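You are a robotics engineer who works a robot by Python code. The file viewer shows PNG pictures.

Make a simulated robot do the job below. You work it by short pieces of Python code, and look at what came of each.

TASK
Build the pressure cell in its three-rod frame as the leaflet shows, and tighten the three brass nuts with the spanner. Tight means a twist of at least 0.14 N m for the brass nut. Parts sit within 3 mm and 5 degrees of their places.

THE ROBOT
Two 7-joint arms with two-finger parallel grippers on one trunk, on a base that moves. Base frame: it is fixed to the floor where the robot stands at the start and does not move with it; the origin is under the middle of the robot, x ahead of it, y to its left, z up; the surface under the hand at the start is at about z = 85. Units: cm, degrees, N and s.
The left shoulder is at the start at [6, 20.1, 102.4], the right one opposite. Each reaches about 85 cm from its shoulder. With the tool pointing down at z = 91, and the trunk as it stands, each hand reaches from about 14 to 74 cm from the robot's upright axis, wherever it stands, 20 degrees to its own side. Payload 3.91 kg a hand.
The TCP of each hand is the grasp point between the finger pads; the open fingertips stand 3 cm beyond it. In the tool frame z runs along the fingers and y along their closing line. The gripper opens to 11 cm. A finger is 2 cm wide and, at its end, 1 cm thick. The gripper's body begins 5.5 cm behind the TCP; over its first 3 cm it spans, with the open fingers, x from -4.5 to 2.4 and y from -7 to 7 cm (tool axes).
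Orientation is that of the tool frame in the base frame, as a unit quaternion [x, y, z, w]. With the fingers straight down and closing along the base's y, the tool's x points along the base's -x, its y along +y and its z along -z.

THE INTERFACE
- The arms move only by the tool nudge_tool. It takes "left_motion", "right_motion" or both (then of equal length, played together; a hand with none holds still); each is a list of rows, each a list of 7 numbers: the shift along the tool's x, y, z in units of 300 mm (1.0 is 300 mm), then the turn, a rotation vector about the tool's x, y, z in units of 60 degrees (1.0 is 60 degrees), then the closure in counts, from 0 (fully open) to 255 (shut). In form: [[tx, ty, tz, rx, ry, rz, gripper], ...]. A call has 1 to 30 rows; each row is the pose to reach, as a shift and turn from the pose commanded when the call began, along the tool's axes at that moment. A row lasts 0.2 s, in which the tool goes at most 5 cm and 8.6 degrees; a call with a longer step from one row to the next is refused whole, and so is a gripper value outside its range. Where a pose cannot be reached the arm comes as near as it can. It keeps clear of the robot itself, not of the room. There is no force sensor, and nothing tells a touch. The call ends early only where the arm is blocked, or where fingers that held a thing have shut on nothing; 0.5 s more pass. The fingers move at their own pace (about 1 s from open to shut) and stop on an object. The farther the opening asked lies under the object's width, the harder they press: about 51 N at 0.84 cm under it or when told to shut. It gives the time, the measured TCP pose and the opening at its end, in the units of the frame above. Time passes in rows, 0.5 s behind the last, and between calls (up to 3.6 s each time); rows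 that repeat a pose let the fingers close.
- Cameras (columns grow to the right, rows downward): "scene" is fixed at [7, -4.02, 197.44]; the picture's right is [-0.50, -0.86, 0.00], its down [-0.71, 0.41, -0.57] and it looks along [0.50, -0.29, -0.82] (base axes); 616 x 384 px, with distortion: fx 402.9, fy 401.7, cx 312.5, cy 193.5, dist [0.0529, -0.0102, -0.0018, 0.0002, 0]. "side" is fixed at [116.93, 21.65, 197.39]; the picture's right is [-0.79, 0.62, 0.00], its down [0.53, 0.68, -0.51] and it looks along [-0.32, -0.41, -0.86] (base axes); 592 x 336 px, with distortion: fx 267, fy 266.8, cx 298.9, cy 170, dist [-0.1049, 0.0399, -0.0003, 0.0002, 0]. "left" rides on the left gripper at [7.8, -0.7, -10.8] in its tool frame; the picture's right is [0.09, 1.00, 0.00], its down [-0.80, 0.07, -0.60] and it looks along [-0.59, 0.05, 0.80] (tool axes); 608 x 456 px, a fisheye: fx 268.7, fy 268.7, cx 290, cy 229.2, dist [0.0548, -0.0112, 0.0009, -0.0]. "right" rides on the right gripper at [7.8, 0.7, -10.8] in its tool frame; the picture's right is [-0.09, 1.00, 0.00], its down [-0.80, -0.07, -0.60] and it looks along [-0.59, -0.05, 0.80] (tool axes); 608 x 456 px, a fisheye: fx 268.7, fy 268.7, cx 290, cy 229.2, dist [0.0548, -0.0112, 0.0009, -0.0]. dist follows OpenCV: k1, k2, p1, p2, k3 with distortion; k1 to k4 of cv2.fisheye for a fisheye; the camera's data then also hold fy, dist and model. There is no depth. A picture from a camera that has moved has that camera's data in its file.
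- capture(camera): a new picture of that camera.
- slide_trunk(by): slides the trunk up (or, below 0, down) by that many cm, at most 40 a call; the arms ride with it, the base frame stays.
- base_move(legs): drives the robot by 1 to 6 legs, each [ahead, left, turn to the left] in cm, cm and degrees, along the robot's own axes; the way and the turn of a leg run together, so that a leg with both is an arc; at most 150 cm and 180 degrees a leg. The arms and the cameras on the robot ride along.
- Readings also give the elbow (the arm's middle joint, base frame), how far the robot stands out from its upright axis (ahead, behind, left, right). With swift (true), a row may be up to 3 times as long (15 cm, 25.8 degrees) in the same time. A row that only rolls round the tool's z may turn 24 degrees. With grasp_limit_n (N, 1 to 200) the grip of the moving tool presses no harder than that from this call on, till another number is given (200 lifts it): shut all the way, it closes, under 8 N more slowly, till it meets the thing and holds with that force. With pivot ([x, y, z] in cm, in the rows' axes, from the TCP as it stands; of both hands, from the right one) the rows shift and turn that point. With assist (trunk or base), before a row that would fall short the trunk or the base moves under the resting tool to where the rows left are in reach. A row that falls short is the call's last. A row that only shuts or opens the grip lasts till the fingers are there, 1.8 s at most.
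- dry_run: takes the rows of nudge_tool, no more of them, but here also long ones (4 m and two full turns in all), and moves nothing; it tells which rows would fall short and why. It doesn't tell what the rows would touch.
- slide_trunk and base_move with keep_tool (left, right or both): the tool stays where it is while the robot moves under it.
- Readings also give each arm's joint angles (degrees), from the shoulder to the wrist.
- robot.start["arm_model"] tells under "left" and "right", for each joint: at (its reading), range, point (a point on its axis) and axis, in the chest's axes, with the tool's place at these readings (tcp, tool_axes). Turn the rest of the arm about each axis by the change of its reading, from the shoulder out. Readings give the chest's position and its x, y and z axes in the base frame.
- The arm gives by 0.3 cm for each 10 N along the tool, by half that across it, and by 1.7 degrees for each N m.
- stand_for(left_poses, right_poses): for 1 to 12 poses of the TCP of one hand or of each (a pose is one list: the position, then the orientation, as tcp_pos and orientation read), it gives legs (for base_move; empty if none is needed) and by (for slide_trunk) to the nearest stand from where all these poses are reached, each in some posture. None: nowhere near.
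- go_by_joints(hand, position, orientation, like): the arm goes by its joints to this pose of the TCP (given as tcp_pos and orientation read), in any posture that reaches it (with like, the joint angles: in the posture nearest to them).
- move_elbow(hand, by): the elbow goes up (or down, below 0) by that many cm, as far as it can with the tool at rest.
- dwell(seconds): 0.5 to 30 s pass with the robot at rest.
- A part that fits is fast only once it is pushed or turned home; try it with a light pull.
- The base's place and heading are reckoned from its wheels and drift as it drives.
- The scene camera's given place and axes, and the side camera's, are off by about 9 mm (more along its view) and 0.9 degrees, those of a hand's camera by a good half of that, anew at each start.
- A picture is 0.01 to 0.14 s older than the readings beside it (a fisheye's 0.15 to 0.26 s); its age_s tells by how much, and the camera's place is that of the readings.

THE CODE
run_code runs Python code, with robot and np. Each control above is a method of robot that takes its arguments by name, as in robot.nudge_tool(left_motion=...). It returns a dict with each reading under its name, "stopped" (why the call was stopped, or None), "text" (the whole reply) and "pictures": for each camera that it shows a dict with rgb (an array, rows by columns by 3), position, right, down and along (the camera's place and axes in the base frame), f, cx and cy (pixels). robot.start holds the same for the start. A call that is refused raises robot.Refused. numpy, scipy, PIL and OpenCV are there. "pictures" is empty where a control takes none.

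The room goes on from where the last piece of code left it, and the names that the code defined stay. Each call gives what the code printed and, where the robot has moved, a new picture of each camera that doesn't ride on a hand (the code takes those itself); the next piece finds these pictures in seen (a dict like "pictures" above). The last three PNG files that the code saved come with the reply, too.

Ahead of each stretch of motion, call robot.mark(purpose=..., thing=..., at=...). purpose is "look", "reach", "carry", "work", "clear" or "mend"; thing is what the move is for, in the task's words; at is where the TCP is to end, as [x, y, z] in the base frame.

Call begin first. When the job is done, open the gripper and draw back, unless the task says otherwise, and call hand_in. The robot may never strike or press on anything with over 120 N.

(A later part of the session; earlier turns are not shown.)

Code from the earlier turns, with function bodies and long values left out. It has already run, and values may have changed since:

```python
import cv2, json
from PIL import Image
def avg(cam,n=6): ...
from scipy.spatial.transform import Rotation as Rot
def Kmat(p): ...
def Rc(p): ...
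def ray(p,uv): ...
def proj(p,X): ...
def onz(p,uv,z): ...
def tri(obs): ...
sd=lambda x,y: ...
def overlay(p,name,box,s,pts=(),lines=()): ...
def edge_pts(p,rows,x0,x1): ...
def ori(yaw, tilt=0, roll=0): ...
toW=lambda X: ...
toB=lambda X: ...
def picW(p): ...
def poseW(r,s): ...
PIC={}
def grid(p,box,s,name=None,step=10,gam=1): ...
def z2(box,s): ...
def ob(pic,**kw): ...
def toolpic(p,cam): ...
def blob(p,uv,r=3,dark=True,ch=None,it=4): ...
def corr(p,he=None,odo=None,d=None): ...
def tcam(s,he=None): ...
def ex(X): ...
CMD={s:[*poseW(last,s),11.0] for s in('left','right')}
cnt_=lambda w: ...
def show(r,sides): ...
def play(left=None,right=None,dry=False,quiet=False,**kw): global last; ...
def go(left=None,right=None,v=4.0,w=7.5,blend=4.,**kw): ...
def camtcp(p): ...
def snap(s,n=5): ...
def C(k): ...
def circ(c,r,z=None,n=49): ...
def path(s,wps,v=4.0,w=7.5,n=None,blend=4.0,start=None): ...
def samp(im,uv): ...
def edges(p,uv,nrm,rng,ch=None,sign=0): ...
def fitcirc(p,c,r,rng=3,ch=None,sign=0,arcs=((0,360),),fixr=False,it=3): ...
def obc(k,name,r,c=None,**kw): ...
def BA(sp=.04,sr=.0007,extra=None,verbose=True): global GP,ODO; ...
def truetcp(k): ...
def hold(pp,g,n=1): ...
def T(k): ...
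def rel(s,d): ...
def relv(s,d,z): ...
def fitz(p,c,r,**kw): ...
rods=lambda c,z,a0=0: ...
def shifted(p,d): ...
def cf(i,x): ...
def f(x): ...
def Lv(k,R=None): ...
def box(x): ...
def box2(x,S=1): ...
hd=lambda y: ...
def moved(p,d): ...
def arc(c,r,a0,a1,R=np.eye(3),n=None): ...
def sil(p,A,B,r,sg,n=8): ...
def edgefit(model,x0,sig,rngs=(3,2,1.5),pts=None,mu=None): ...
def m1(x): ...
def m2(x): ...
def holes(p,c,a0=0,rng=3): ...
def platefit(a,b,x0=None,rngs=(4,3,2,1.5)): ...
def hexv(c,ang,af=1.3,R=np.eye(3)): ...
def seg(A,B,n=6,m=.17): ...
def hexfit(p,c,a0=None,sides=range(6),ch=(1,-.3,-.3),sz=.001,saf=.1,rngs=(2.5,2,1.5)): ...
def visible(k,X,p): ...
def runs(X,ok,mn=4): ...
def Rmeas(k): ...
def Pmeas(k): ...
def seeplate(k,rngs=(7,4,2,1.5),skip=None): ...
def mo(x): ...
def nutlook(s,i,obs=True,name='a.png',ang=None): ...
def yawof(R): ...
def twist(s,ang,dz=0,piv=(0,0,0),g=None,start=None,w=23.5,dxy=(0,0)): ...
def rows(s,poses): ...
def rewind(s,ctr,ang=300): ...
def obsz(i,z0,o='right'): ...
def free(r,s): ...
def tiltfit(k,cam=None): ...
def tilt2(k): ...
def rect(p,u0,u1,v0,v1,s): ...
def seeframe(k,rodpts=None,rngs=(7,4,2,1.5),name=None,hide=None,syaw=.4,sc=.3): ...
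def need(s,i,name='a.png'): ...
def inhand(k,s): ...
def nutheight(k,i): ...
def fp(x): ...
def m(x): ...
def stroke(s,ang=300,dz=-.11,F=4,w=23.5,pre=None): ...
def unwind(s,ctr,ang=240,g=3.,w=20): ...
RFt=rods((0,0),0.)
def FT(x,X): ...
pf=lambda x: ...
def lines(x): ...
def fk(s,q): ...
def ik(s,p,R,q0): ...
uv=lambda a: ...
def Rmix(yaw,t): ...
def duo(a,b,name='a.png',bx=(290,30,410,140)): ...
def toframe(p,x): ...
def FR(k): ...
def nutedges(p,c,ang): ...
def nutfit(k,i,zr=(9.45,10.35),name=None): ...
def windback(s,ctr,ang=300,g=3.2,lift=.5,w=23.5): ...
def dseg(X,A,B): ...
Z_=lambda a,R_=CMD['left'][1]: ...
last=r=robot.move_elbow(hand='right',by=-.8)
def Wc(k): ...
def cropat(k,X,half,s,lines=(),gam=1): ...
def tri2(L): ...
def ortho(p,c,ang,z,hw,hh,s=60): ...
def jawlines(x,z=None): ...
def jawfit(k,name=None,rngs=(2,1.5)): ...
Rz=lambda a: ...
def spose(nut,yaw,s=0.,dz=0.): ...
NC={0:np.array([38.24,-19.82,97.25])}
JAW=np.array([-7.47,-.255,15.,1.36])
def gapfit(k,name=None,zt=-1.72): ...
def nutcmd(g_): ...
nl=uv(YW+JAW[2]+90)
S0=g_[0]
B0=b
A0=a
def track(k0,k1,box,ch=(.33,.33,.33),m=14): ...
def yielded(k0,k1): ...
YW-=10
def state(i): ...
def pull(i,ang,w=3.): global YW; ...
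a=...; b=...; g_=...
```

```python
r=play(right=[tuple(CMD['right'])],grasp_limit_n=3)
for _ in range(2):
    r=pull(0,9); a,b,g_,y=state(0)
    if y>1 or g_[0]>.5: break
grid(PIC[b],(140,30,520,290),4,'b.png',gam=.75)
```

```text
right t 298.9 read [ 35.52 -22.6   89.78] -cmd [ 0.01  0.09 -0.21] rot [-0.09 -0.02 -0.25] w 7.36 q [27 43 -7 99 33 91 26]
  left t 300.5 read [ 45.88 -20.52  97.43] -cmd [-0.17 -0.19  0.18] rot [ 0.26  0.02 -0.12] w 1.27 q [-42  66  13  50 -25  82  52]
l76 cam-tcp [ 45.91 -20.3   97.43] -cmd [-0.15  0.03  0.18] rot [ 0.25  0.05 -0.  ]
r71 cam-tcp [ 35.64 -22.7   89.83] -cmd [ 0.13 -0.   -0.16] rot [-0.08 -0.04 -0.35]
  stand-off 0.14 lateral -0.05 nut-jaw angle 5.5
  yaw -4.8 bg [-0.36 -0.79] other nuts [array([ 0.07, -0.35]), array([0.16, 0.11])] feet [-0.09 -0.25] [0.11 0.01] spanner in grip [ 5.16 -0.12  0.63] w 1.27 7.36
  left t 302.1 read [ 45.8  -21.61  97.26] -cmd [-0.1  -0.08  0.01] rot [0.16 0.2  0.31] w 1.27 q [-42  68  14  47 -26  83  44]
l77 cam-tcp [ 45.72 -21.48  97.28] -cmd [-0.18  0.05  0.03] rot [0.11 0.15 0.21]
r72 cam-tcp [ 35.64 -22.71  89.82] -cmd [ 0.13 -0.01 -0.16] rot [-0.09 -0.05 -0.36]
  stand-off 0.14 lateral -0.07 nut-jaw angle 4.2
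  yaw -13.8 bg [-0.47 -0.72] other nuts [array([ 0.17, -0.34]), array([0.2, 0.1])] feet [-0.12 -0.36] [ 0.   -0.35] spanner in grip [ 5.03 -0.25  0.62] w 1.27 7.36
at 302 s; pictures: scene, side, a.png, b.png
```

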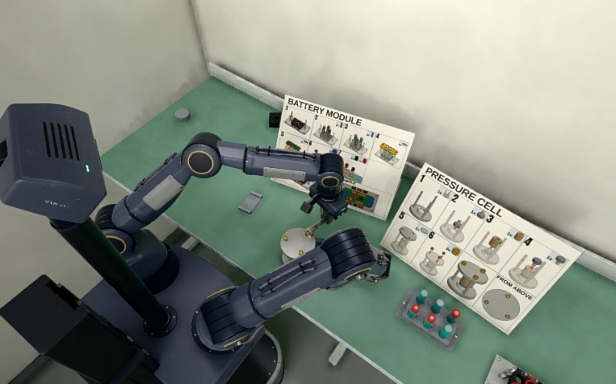

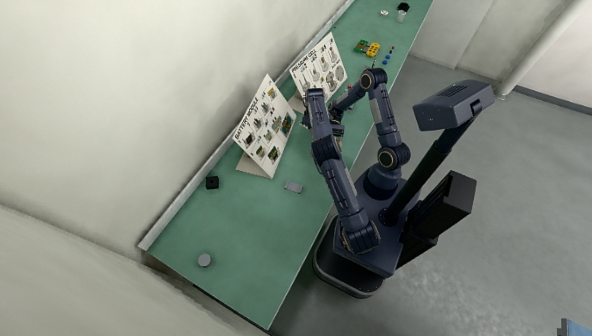

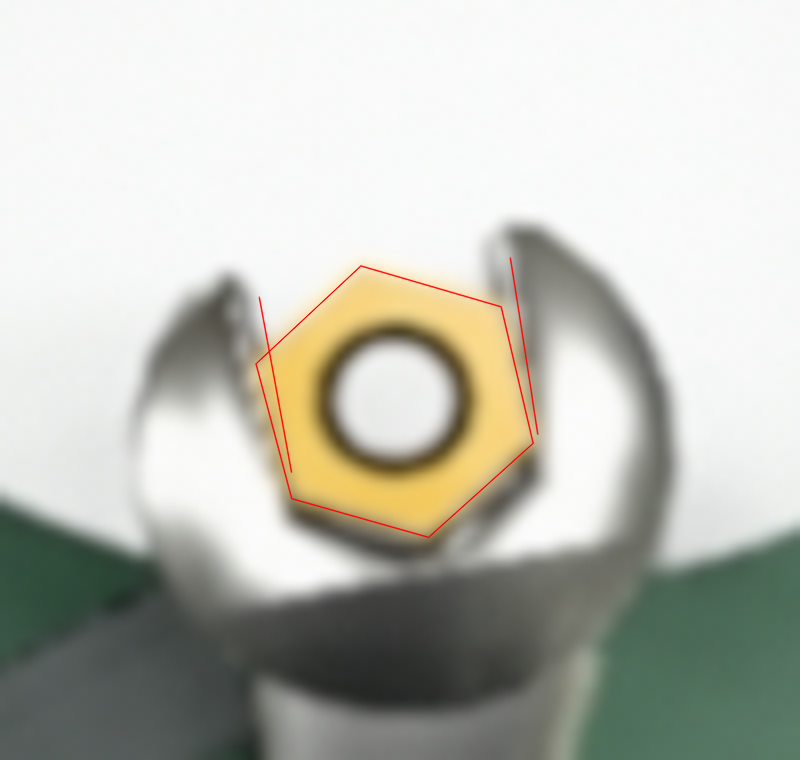

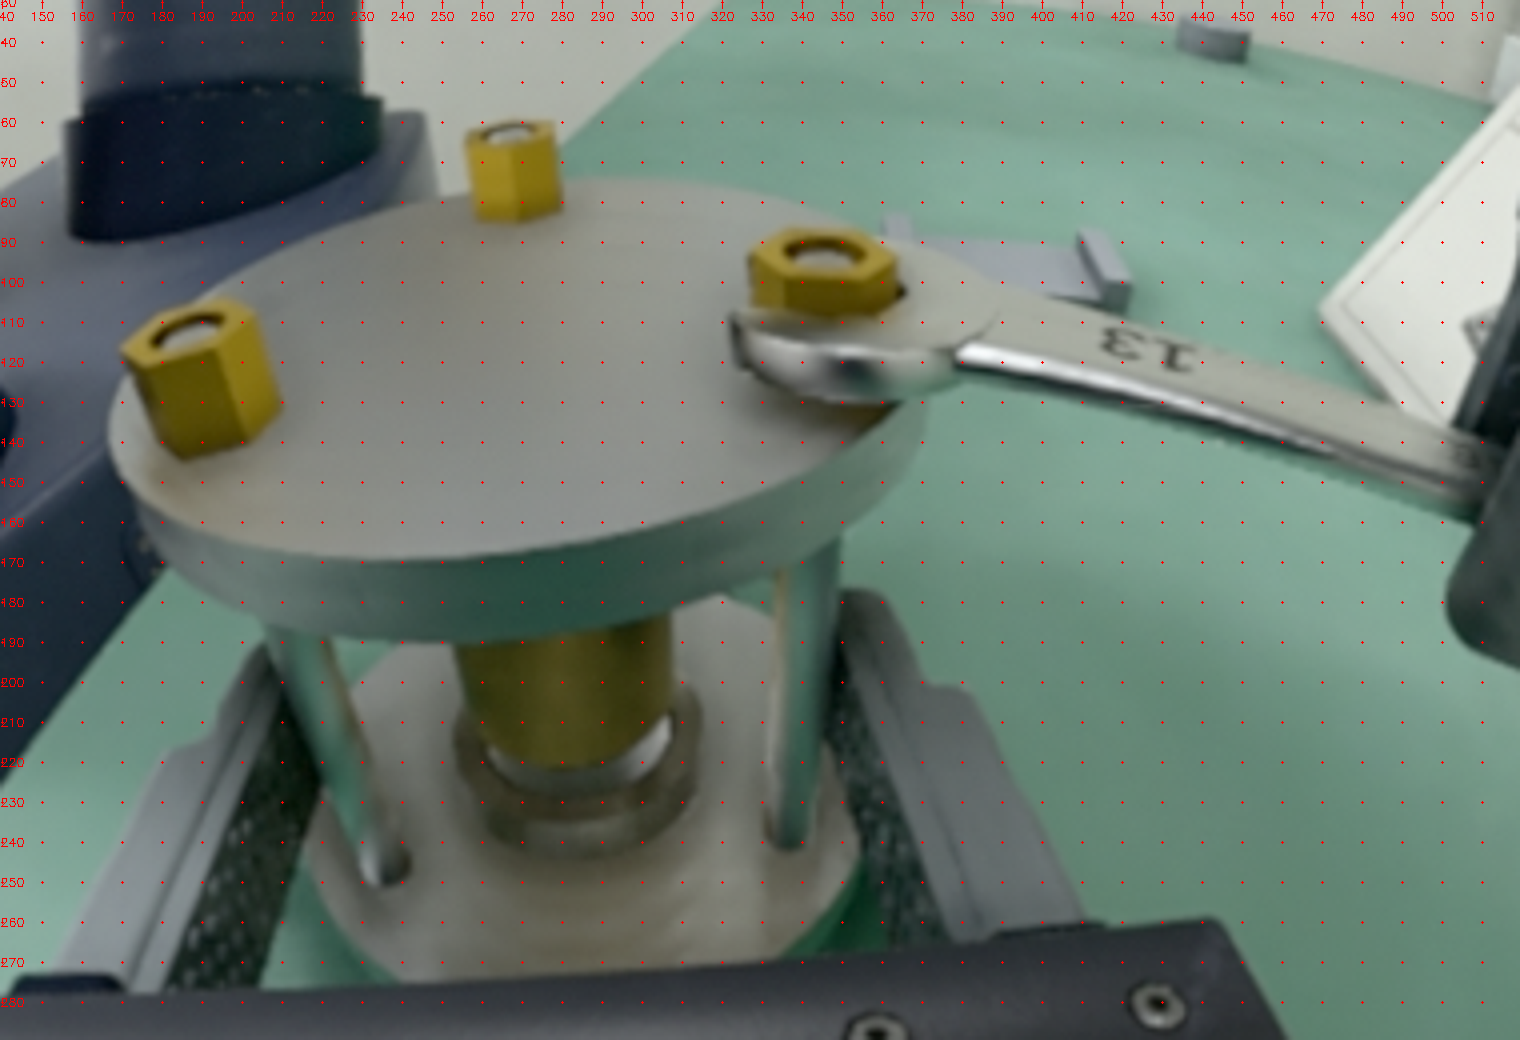

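```python
ks=[('l%d'%(67+j),'r%d'%n) for j,n in((0,64),(1,65),(4,66),(5,67),(6,68),(7,69),(8,70),(9,71),(10,72))]
rowsL=[];rowsR=[]
for ka,kb in ks:
    t=T(ka); g_=gapfit(ka); c=np.r_[JAW[:2],-1.72]-g_[0]*uv(15)+g_[1]*uv(105)
    x,sd_,err=edgefit(lambda x:[(t,seg(hexv([x[0],x[1],-1.72],x[2],x[3])[i],hexv([x[0],x[1],-1.72],x[2],x[3])[i+1],9,.12),(1,0,-1)) for i in((2,3) if g_[0]<1 else (0,1,4,5))]+[(t,arc([x[0],x[1],-1.72],x[4],0,360,n=24),(1,0,-1))],[c[0],c[1],15+g_[2],1.3,.43],[.3,.3,10,.05,.05],rngs=(2,1.5,1.5))
    yw=yawof(Rmeas(ka)); print(ka,'hand yaw %.1f'%yw,'nut-jaw %.1f'%(x[2]-15),'+-%.1f'%sd_[2],'lat %.3f'%((x[:2]-JAW[:2])@uv(105)[:2]))
    rowsL.append(grid(t,(258,18,334,94),4,step=100)); rowsR.append(overlay(FR(kb),None,(325,80,363,118),8,[],[np.array([v,v-[0,0,.15]]) for v in hexv(RFt[0]+[0,0,9.69],yw+15+11)]))
Image.fromarray(np.vstack([np.hstack(rowsL[:5]),np.hstack(rowsR[:5]),np.hstack(rowsL[4:]),np.hstack(rowsR[4:])])).save('a.png')
```

```text
stand-off 1.67 lateral -0.05 nut-jaw angle 1.3
l67 hand yaw 49.4 nut-jaw 0.2 +-1.6 lat -0.046
  stand-off 1.38 lateral -0.03 nut-jaw angle 0.2
l68 hand yaw 50.3 nut-jaw -0.2 +-1.5 lat -0.031
  stand-off 0.23 lateral 0.01 nut-jaw angle 1.0
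l71 hand yaw 50.3 nut-jaw -0.8 +-2.2 lat 0.022
  stand-off 0.12 lateral -0.04 nut-jaw angle 1.1
l72 hand yaw 40.4 nut-jaw 3.8 +-2.1 lat -0.034
  stand-off 0.13 lateral -0.05 nut-jaw angle 1.7
l73 hand yaw 28.3 nut-jaw 4.6 +-2.0 lat -0.046
  stand-off 0.14 lateral -0.05 nut-jaw angle 2.0
l74 hand yaw 16.1 nut-jaw 4.8 +-2.1 lat -0.043
  stand-off 0.14 lateral -0.08 nut-jaw angle 1.8
l75 hand yaw 4.3 nut-jaw 5.0 +-2.2 lat -0.074
  stand-off 0.14 lateral -0.05 nut-jaw angle 5.5
l76 hand yaw -4.9 nut-jaw 5.0 +-2.1 lat -0.051
  stand-off 0.14 lateral -0.07 nut-jaw angle 4.2
l77 hand yaw -13.6 nut-jaw 4.7 +-2.0 lat -0.067
at 302 s; pictures: a.png
```

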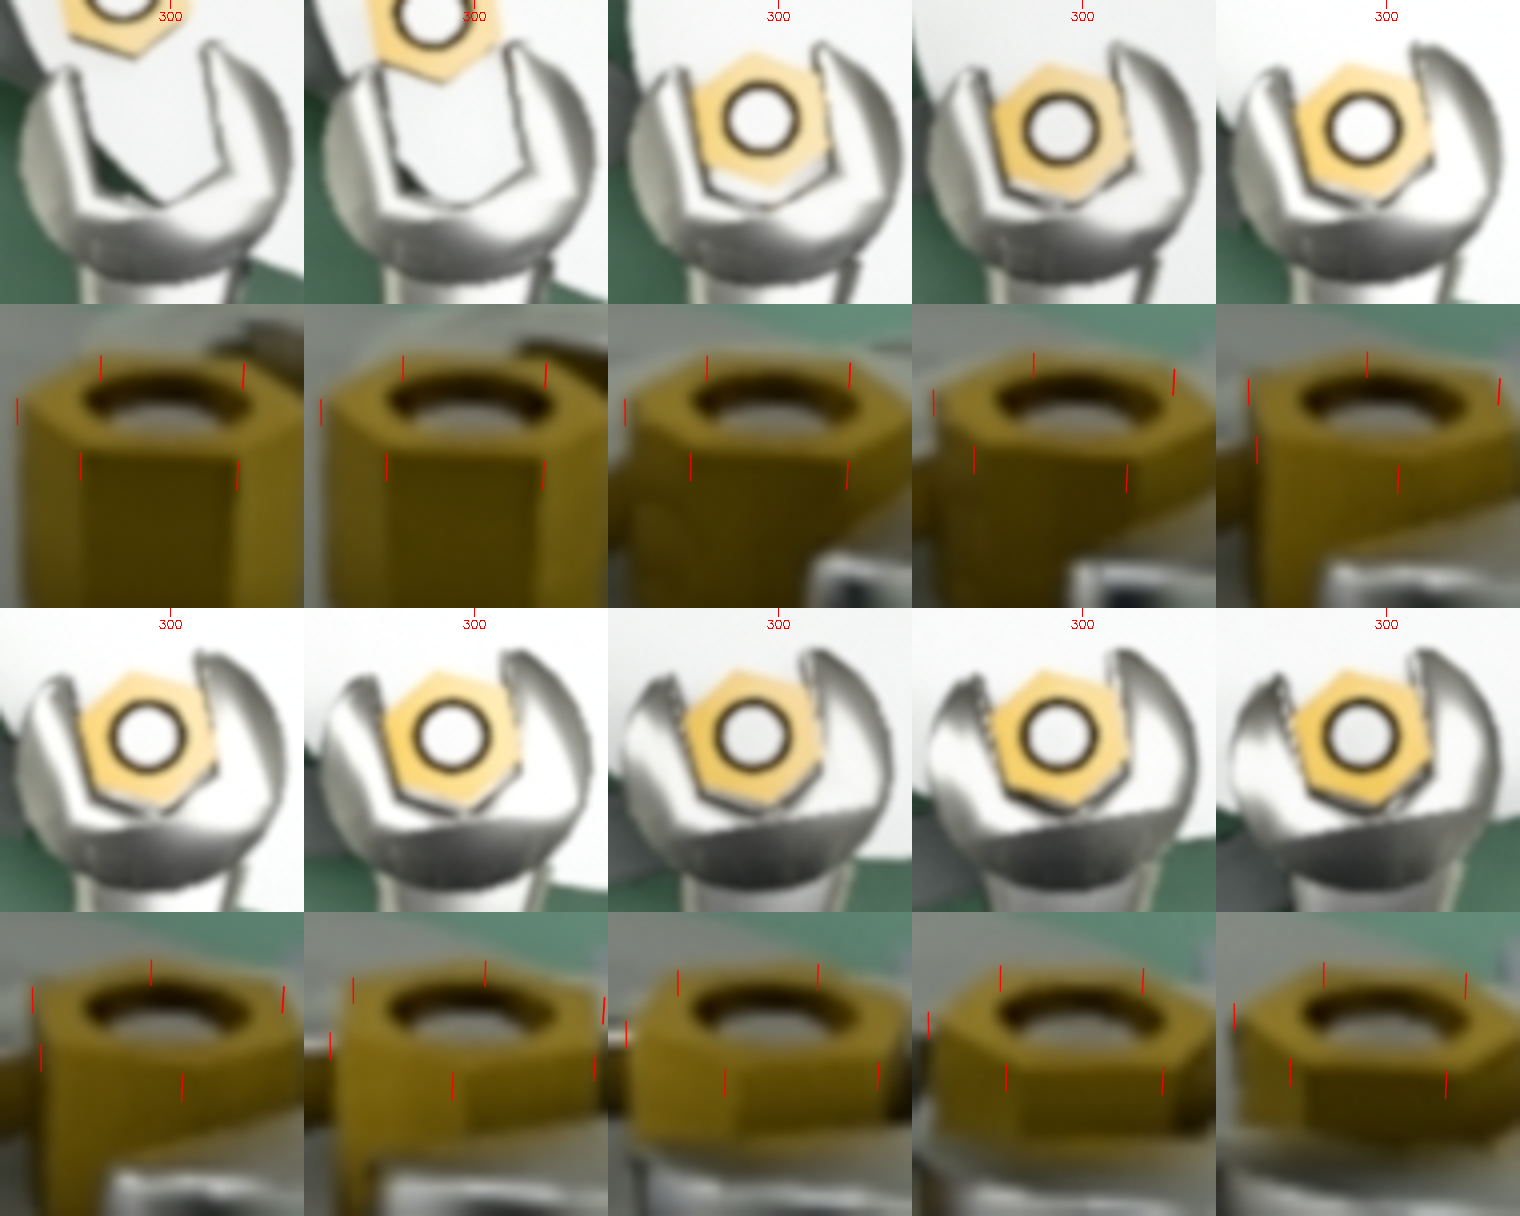

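```python
def platefit(k,x0=None,name=None,segs=((-118,-22),(-165,-135),(135,185),(45,100))):
    p=FR(k)
    def m(x):
        Rm=Rot.from_rotvec([x[3],x[4],0],degrees=True).as_matrix(); c=np.array([x[0],x[1],8.4+x[2]])
        return [(p,arc(c,5.0,a0,a1,Rm,n=int((a1-a0)/2)),None) for a0,a1 in segs]+[(p,arc(c-Rm[:,2],5.0,-112,-12,Rm,n=40),None)]
    x,sd_,err=edgefit(m,[0,0,.04,-1.2,-.7] if x0 is None else x0,[.15,.15,.3,2,2],rngs=(4,2.5,1.5))
    if name: overlay(p,name,(150,50,400,200),6,[],[X for _,X,_ in m(x)])
    hz=lambda X:x[2]+np.radians(x[3])*(X[1]-x[1])-np.radians(x[4])*(X[0]-x[0])
    print(k,np.round(x,3).tolist(),'at F,L,R',[round(hz(X),3) for X in RFt],err); return x
for k in('r48','r54','r56','r57','r58','r59','r60','r61','r62','r63','r66','r69','r70','r72'): platefit(k,name='a.png' if k=='r62' else None)
```

```text
r48 [0.009, 0.065, 0.017, -1.192, -1.46] at F,L,R [np.float64(0.115), np.float64(-0.099), np.float64(0.038)] [0.03, 0.07, -0.06, 0.04, -0.07]
r54 [0.033, 0.063, 0.027, -1.446, -0.79] at F,L,R [np.float64(0.08), np.float64(-0.081), np.float64(0.085)] [0.01, 0.02, -0.05, 0.0, 0.02]
r56 [-0.033, 0.059, -0.003, -1.504, -0.352] at F,L,R [np.float64(0.022), np.float64(-0.099), np.float64(0.073)] [0.01, -0.07, -0.04, -0.02, 0.0]
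r57 [-0.034, 0.031, 0.041, -1.302, -0.656] at F,L,R [np.float64(0.086), np.float64(-0.054), np.float64(0.096)] [0.04, 0.03, -0.03, 0.1, -0.07]
r58 [-0.078, 0.071, 0.017, -1.561, -0.525] at F,L,R [np.float64(0.055), np.float64(-0.087), np.float64(0.092)] [0.01, -0.05, -0.12, 0.07, -0.01]
r59 [-0.083, 0.074, 0.019, -1.632, -0.437] at F,L,R [np.float64(0.051), np.float64(-0.087), np.float64(0.101)] [-0.03, -0.21, 0.24, 0.0, 0.01]
r60 [-0.081, 0.085, 0.013, -1.574, -0.61] at F,L,R [np.float64(0.057), np.float64(-0.094), np.float64(0.086)] [-0.03, -0.44, 0.34, 0.01, 0.03]
r61 [-0.086, 0.079, -0.0, -1.101, -0.921] at F,L,R [np.float64(0.064), np.float64(-0.091), np.float64(0.035)] [0.01, -1.17, -0.04, 0.01, 0.03]
r62 [-0.087, 0.056, 0.013, -1.159, -0.812] at F,L,R [np.float64(0.069), np.float64(-0.078), np.float64(0.055)] [0.04, -0.02, -0.03, -0.0, -0.08]
r63 [-0.087, 0.056, 0.013, -1.146, -0.821] at F,L,R [np.float64(0.07), np.float64(-0.078), np.float64(0.054)] [0.05, 0.02, -0.05, 0.01, -0.06]
r66 [-0.083, 0.054, 0.013, -1.128, -0.764] at F,L,R [np.float64(0.066), np.float64(-0.075), np.float64(0.055)] [0.01, 0.01, -0.04, 0.04, -0.04]
r69 [-0.094, 0.064, 0.005, -1.2, -0.676] at F,L,R [np.float64(0.053), np.float64(-0.084), np.float64(0.054)] [0.05, -0.04, -0.06, 0.04, -0.07]
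r70 [-0.09, 0.059, 0.008, -1.227, -0.637] at F,L,R [np.float64(0.052), np.float64(-0.081), np.float64(0.06)] [0.04, -0.05, -0.03, 0.04, -0.03]
r72 [-0.08, 0.05, 0.008, -0.892, -0.295] at F,L,R [np.float64(0.029), np.float64(-0.051), np.float64(0.051)] [0.02, -0.02, -0.05, 0.05, -0.08]
at 302 s; pictures: a.png
```

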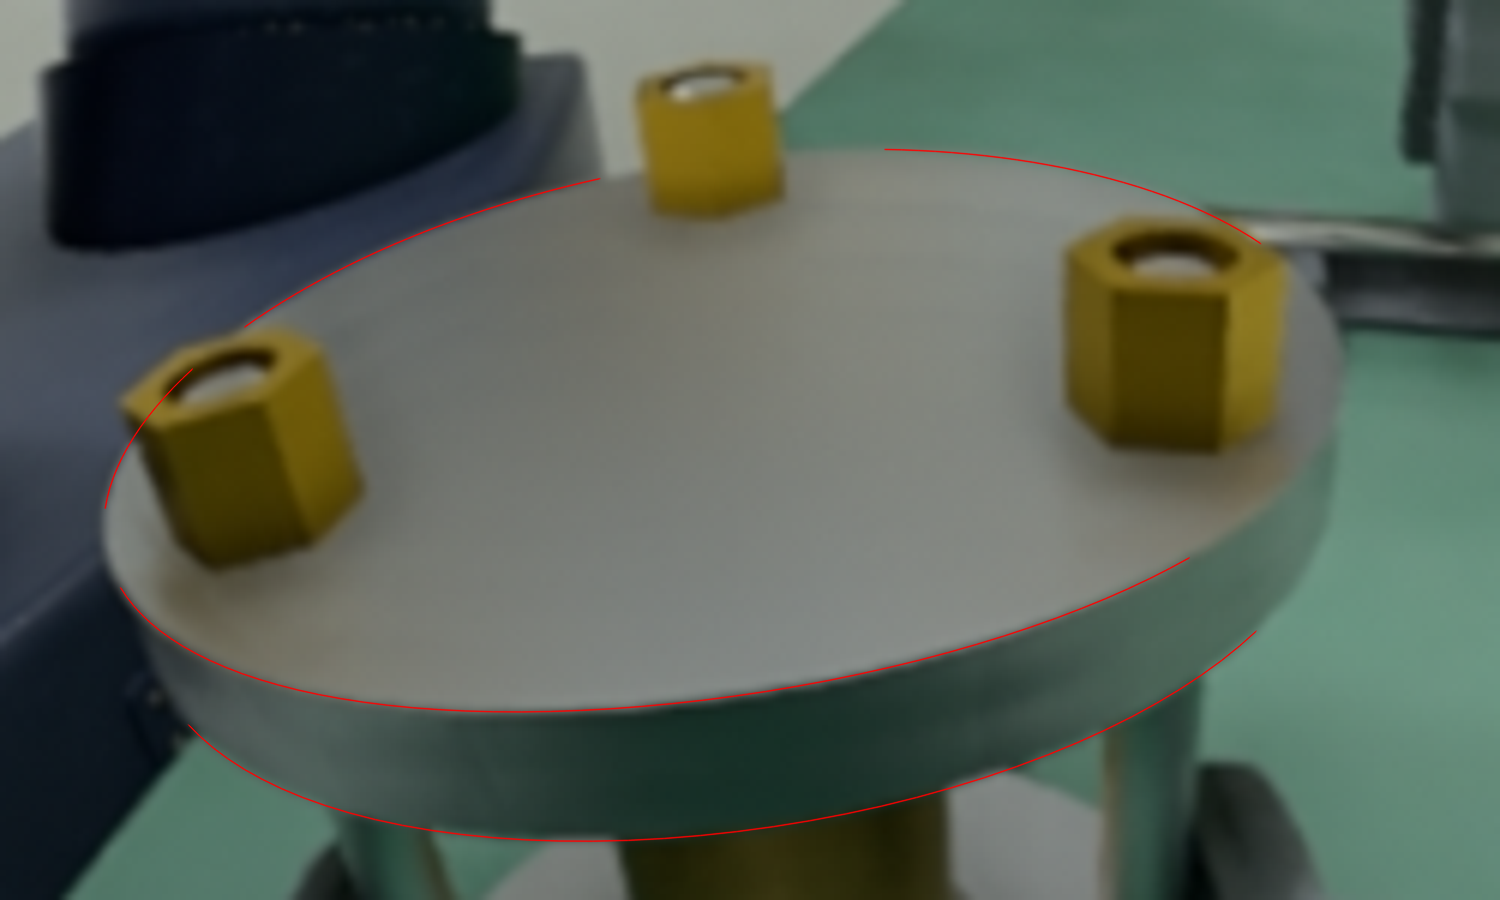

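```python
q=Wc('l67'); zt=Pmeas('l67')[2]-1.72; nF=onz(q,(288.3,14.2),zt); nL=onz(q,(434.7,44.3),zt-.17); print(nF,nL,np.linalg.norm((nL-nF)[:2]),np.degrees(np.arctan2(*(nL-nF)[1::-1]))-150)
NC[1]=np.r_[(NC[0]+nL-nF)[:2],97.12]; print(NC[1])
r=play(right=[tuple(CMD['right'])],grasp_limit_n=10,quiet=True)
robot.mark(purpose='carry',thing='spanner',at=toB(spose(NC[1],95)[0]))
pp=path('left',[spose(NC[0],YW+4.3,S0+.1),spose(NC[0],YW+4.3,2.2)],v=.8,w=4,blend=.1)[:-1]
YW=95.
pp+=path('left',[spose(NC[0]+[2.8,2,0],5,0,1.3),spose(NC[1]+[2,0,0],85,3.6,1.2),spose(NC[1],YW,2.6,.1),spose(NC[1],YW,1.65)],v=2.6,w=8,blend=1.5,start=pp[-1])
r=play(left=pp)
a=snap('left',3); b=snap('right',3); g_=gapfit(a,'a.png'); nutfit(b,0); grid(PIC[b],(140,10,420,200),5,'b.png',gam=.75)
```

```text
[ 38.09 -19.88  95.61] [ 33.08 -15.6   95.44] 6.590597569510101 -10.482462196645088
[ 33.35 -15.72  97.12]
  left t 307.5 read [31.56 -6.61 97.3 ] -cmd [-0.31  0.14  0.18] rot [0.26 0.19 0.08] w 1.27 q [-56  33  -8 104 -10  58 150]
l78 cam-tcp [31.54 -6.69 97.33] -cmd [-0.33  0.07  0.21] rot [0.23 0.14 0.06]
r73 cam-tcp [ 35.64 -22.72  89.82] -cmd [ 0.13 -0.02 -0.16] rot [-0.02 -0.03 -0.21]
  stand-off 1.83 lateral -0.08 nut-jaw angle 0.1
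  nut F top 1.28 hex(frame) 15.3 side -0.02 score 1.52
at 308 s; pictures: scene, side, a.png, b.png
```

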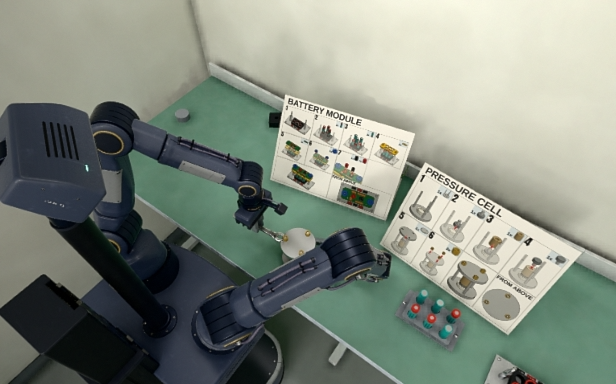

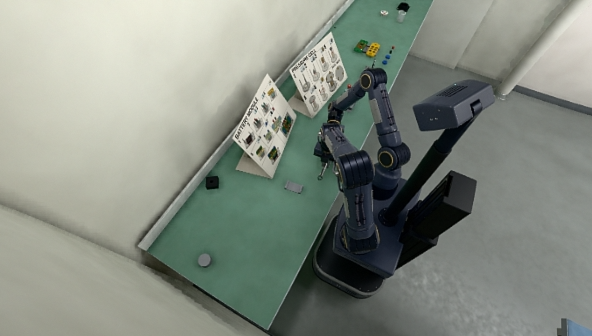

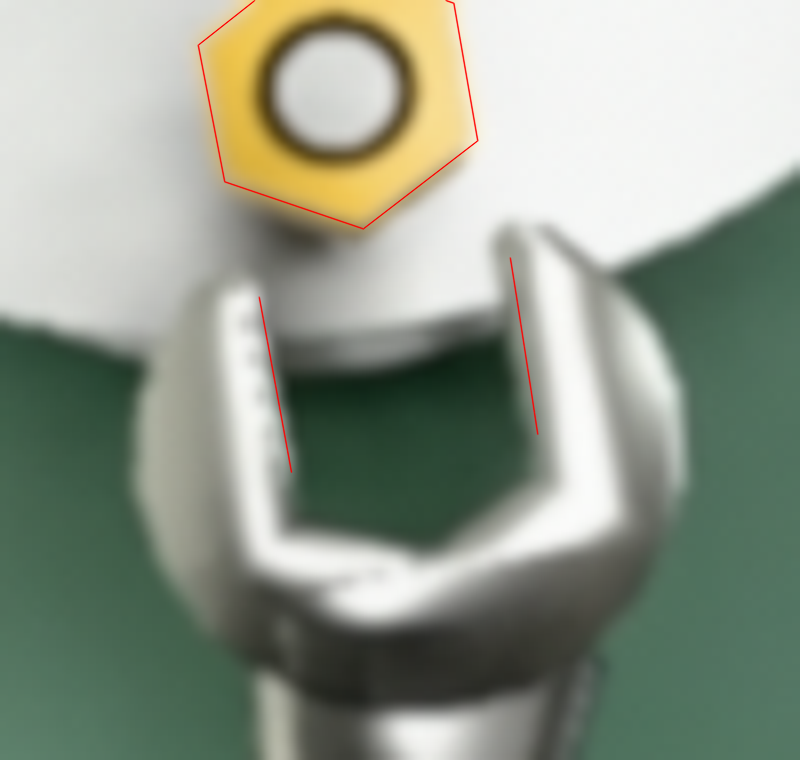

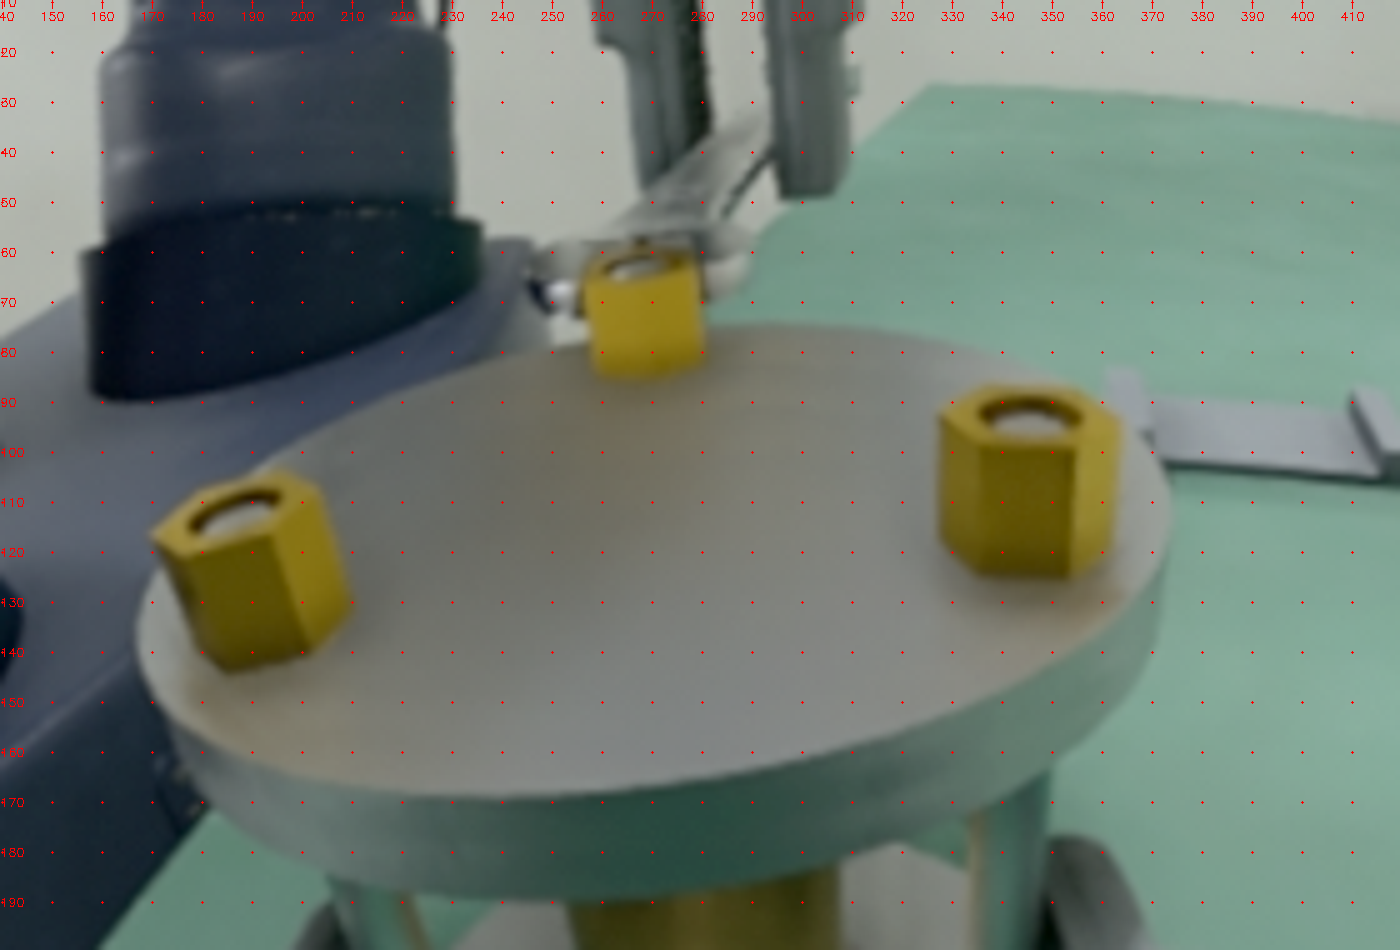

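```python
JAW[1]=-.27; g_=gapfit(a,zt=-1.85); NC[1]=nutcmd(g_); print(NC[1])
robot.mark(purpose='work',thing='brass nut',at=toB(spose(NC[1],YW)[0]))
r=go(left=[spose(NC[1],YW,1.5),spose(NC[1],YW,1.12)],v=.25,blend=.1)
a=snap('left',3); g_=gapfit(a,'a.png',zt=-1.85)
```

```text
stand-off 1.85 lateral -0.06 nut-jaw angle 0.4
[ 33.49 -15.89  97.12]
  left t 308.9 read [32.02 -7.44 97.17] -cmd [-0.17 -0.02  0.05] rot [-0.09  0.13 -0.28] w 1.27 q [-54  35  -6 102 -11  59 151]
l79 cam-tcp [32.05 -7.69 97.27] -cmd [-0.14 -0.28  0.15] rot [ 0.02  0.21 -0.16]
  stand-off 0.83 lateral 0.01 nut-jaw angle 1.8
at 309 s; pictures: scene, side, a.png
```

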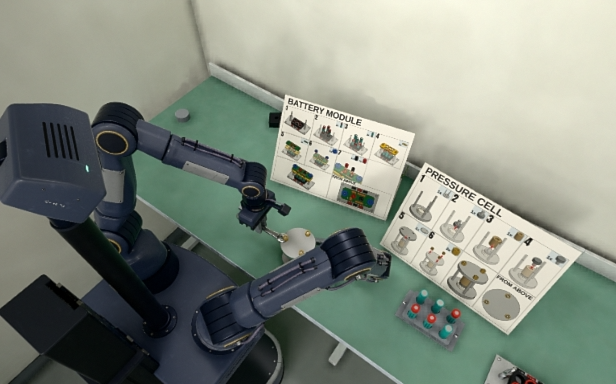

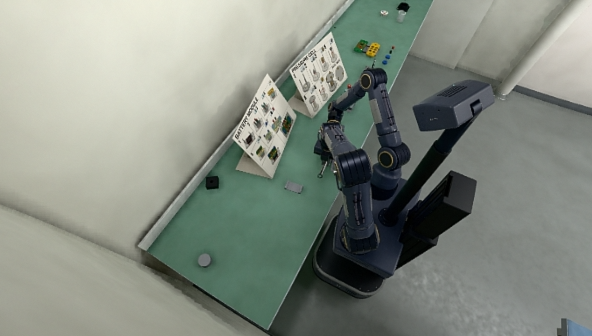

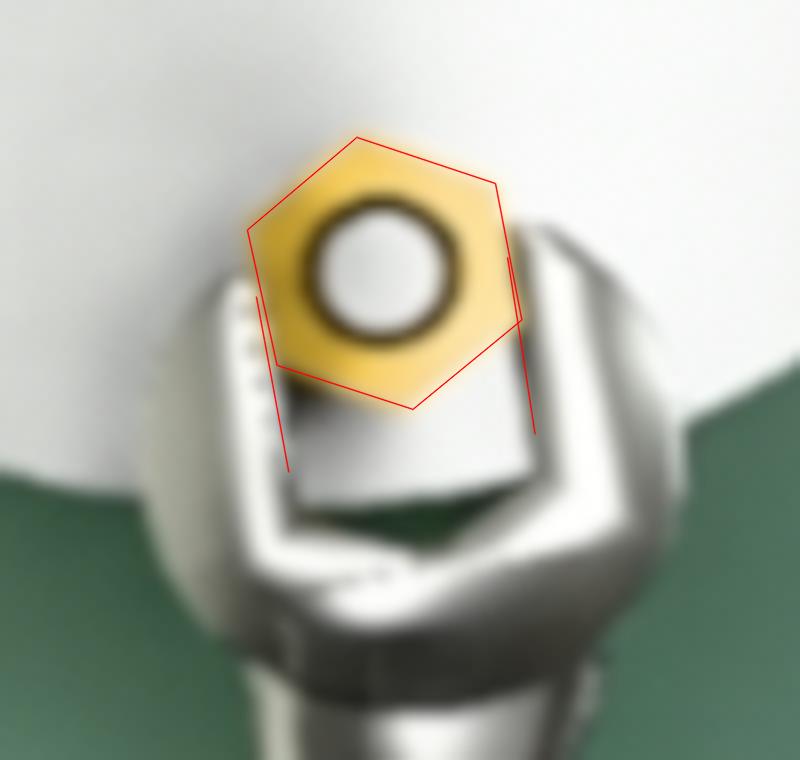

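```python
NC[1]=np.array([33.38,-15.72,97.1]); S0=.17
r=go(left=[spose(NC[1],YW,S0)],v=.35); a=snap('left',2); g_=gapfit(a,'a.png'); print(nutcmd(g_)); assert g_[0]<.45
r=play(right=[tuple(CMD['right'])],grasp_limit_n=3,quiet=True)
B0=snap('right',3); A0=a
def lag(ka,g_):
    t=T(ka); c=np.r_[JAW[:2],-1.72]-g_[0]*uv(15)+g_[1]*uv(105); H=lambda x:hexv([x[0],x[1],-1.72],x[2],x[3])
    x,sd_,err=edgefit(lambda x:[(t,seg(H(x)[i],H(x)[i+1],9,.12),(1,0,-1)) for i in(2,3)]+[(t,arc([x[0],x[1],-1.72],x[4],0,360,n=24),(1,0,-1))],[c[0],c[1],15+g_[2],1.3,.43],[.3,.3,10,.05,.05],rngs=(2,1.5,1.5)); return x[2]-15
for st in(12,14,16,16,16,16):
    r=pull(1,st,w=4); a,b,g_,y=state(1); print('  lag %.1f'%lag(a,g_))
    if y>1 or g_[0]>.5: break
grid(PIC[b],(140,10,520,290),4,'b.png',gam=.75)
```

```text
left t 310.0 read [32.25 -8.18 97.38] -cmd [-0.15 -0.04  0.28] rot [ 0.26  0.19 -0.06] w 1.27 q [-55  36  -6 101 -11  60 151]
l80 cam-tcp [32.35 -8.11 97.12] -cmd [-0.05  0.03  0.02] rot [ 0.07  0.19 -0.11]
  stand-off 0.16 lateral 0.04 nut-jaw angle -0.9
[ 33.34 -15.72  97.1 ]
r74 cam-tcp [ 35.64 -22.72  89.83] -cmd [ 0.13 -0.03 -0.16] rot [-0.01 -0.02 -0.23]
  left t 312.1 read [33.84 -8.12 97.26] -cmd [-0.16 -0.02  0.16] rot [0.14 0.08 0.48] w 1.27 q [-51  37  -4  98 -13  60 139]
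l81 cam-tcp [33.76 -8.12 97.25] -cmd [-0.24 -0.01  0.15] rot [0.07 0.25 0.56]
r75 cam-tcp [ 35.58 -22.69  89.75] -cmd [ 0.07  0.   -0.24] rot [-0.06 -0.01 -0.44]
  stand-off 0.05 lateral -0.02 nut-jaw angle 3.2
  yaw 83.0 bg [-0.94 -0.48] other nuts [array([0. , 0.1]), array([ 0.04, -0.04])] feet [-0.01 -0.08] [-0.12  0.39] spanner in grip [-0.48 -7.46  0.88] w 1.27 7.34
  lag 5.1
  left t 313.6 read [35.66 -8.51 97.25] -cmd [-0.17 -0.03  0.15] rot [0.26 0.02 1.02] w 1.27 q [-48  39  -1  95 -15  62 126]
l82 cam-tcp [35.62 -8.43 97.17] -cmd [-0.2   0.05  0.07] rot [ 0.1  -0.09  0.96]
r76 cam-tcp [ 35.54 -22.81  89.66] -cmd [ 0.02 -0.12 -0.33] rot [-0.01 -0.   -0.64]
  stand-off 0.07 lateral -0.13 nut-jaw angle -2.6
  yaw 69.0 bg [-1.37 -1.1 ] other nuts [array([0.31, 0.72]), array([ 0.83, -0.99])] feet [ 0.32 -1.37] [-0.03  0.46] spanner in grip [-2.24  0.36  0.78] w 1.27 7.34
  lag 4.9
  left t 315.3 read [37.67 -9.31 97.22] -cmd [-0.06  0.13  0.12] rot [ 0.2  -0.12  0.6 ] w 1.28 q [-44  42   2  90 -17  64 110]
l83 cam-tcp [37.74 -9.26 97.18] -cmd [0.01 0.17 0.08] rot [0.29 0.01 0.81]
r77 cam-tcp [ 35.54 -22.83  89.66] -cmd [ 0.03 -0.14 -0.33] rot [-0.01 -0.   -0.67]
  stand-off 0.07 lateral -0.22 nut-jaw angle -2.3
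  yaw 53.0 bg [-1.43 -1.1 ] other nuts [array([0.6 , 1.06]), array([ 0.95, -1.22])] feet [ 0.31 -1.73] [0.11 0.82] spanner in grip [-3.67  2.47  0.32] w 1.28 7.34
  lag 5.2
at 315 s; pictures: scene, side, a.png, b.png
```

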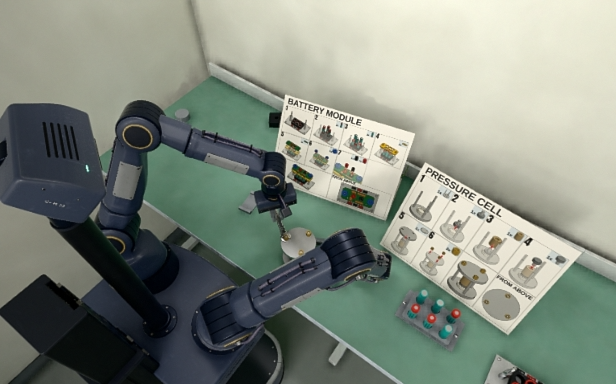

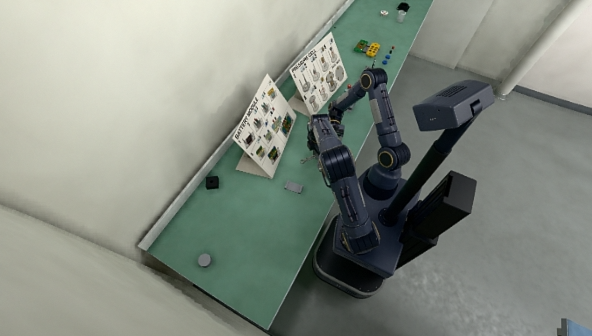

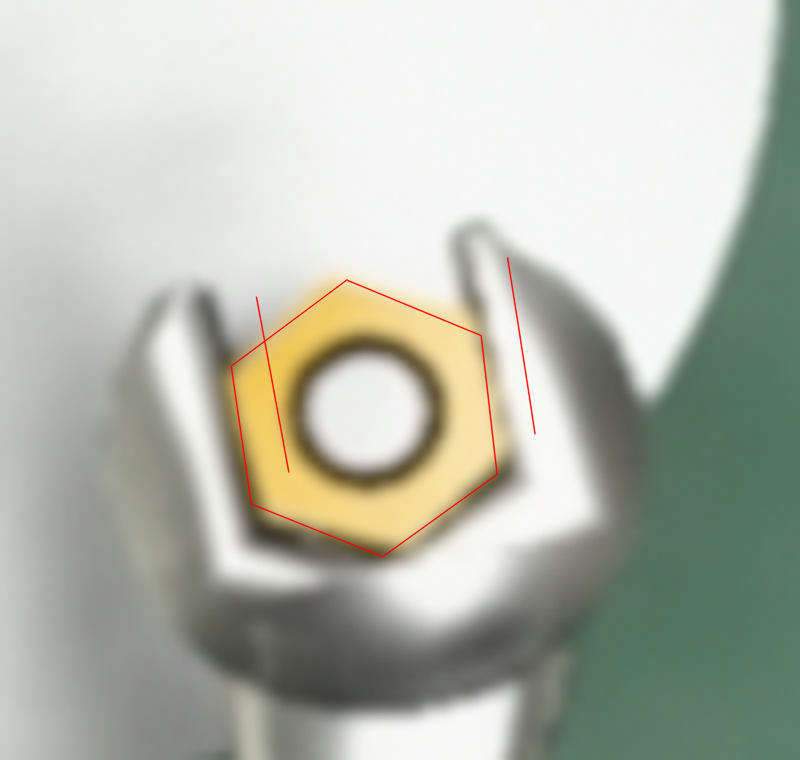

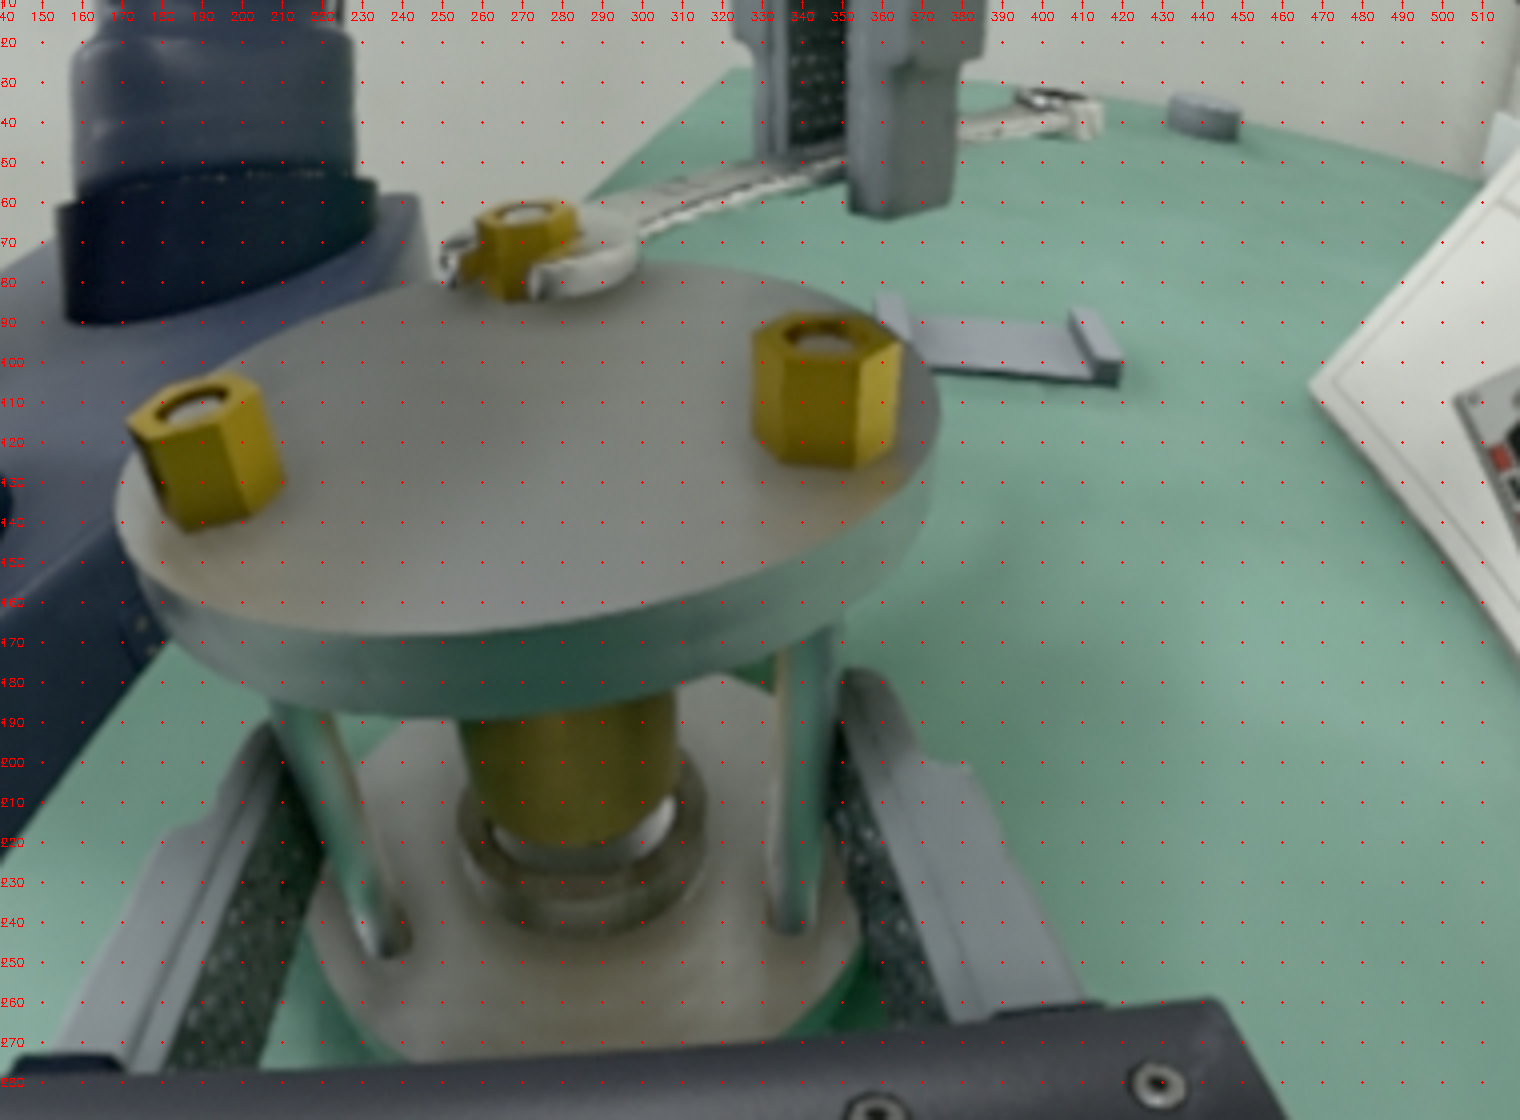

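```python
r=play(right=[tuple(CMD['right'])],grasp_limit_n=10,quiet=True)
NC[0]=np.array([38.36,-20.2,97.25])
robot.mark(purpose='carry',thing='spanner',at=toB(spose(NC[0],46.8)[0]))
pp=path('left',[spose(NC[1],YW+5.3,S0+.1),spose(NC[1],YW+5.3,2.2)],v=.8,w=4,blend=.1)[:-1]
YW=46.8
pp+=path('left',[spose(NC[1]+[1.5,0,0],55,3,.6),spose(NC[0],YW,3.2,.3),spose(NC[0],YW,1.6)],v=1.6,w=8,blend=1.,start=pp[-1])
r=play(left=pp)
a=snap('left',3); b=snap('right',3); g_=gapfit(a,'a.png'); nutfit(b,1); grid(PIC[b],(140,10,480,200),4,'b.png',gam=.75)
```

```text
left t 319.4 read [ 43.8  -13.23  97.24] -cmd [-0.23 -0.08 -0.01] rot [-0.1   0.06 -0.13] w 1.3 q [-42  52   3  72 -18  71  99]
l84 cam-tcp [ 43.9  -13.16  97.34] -cmd [-0.13 -0.01  0.09] rot [-0.01  0.1  -0.22]
r78 cam-tcp [ 35.53 -22.83  89.66] -cmd [ 0.02 -0.13 -0.33] rot [-0.   -0.   -0.48]
  stand-off 1.56 lateral -0.16 nut-jaw angle 3.9
  nut L top 1.14 hex(frame) 24.0 side -0.20 score 1.61
at 319 s; pictures: scene, side, a.png, b.png
```

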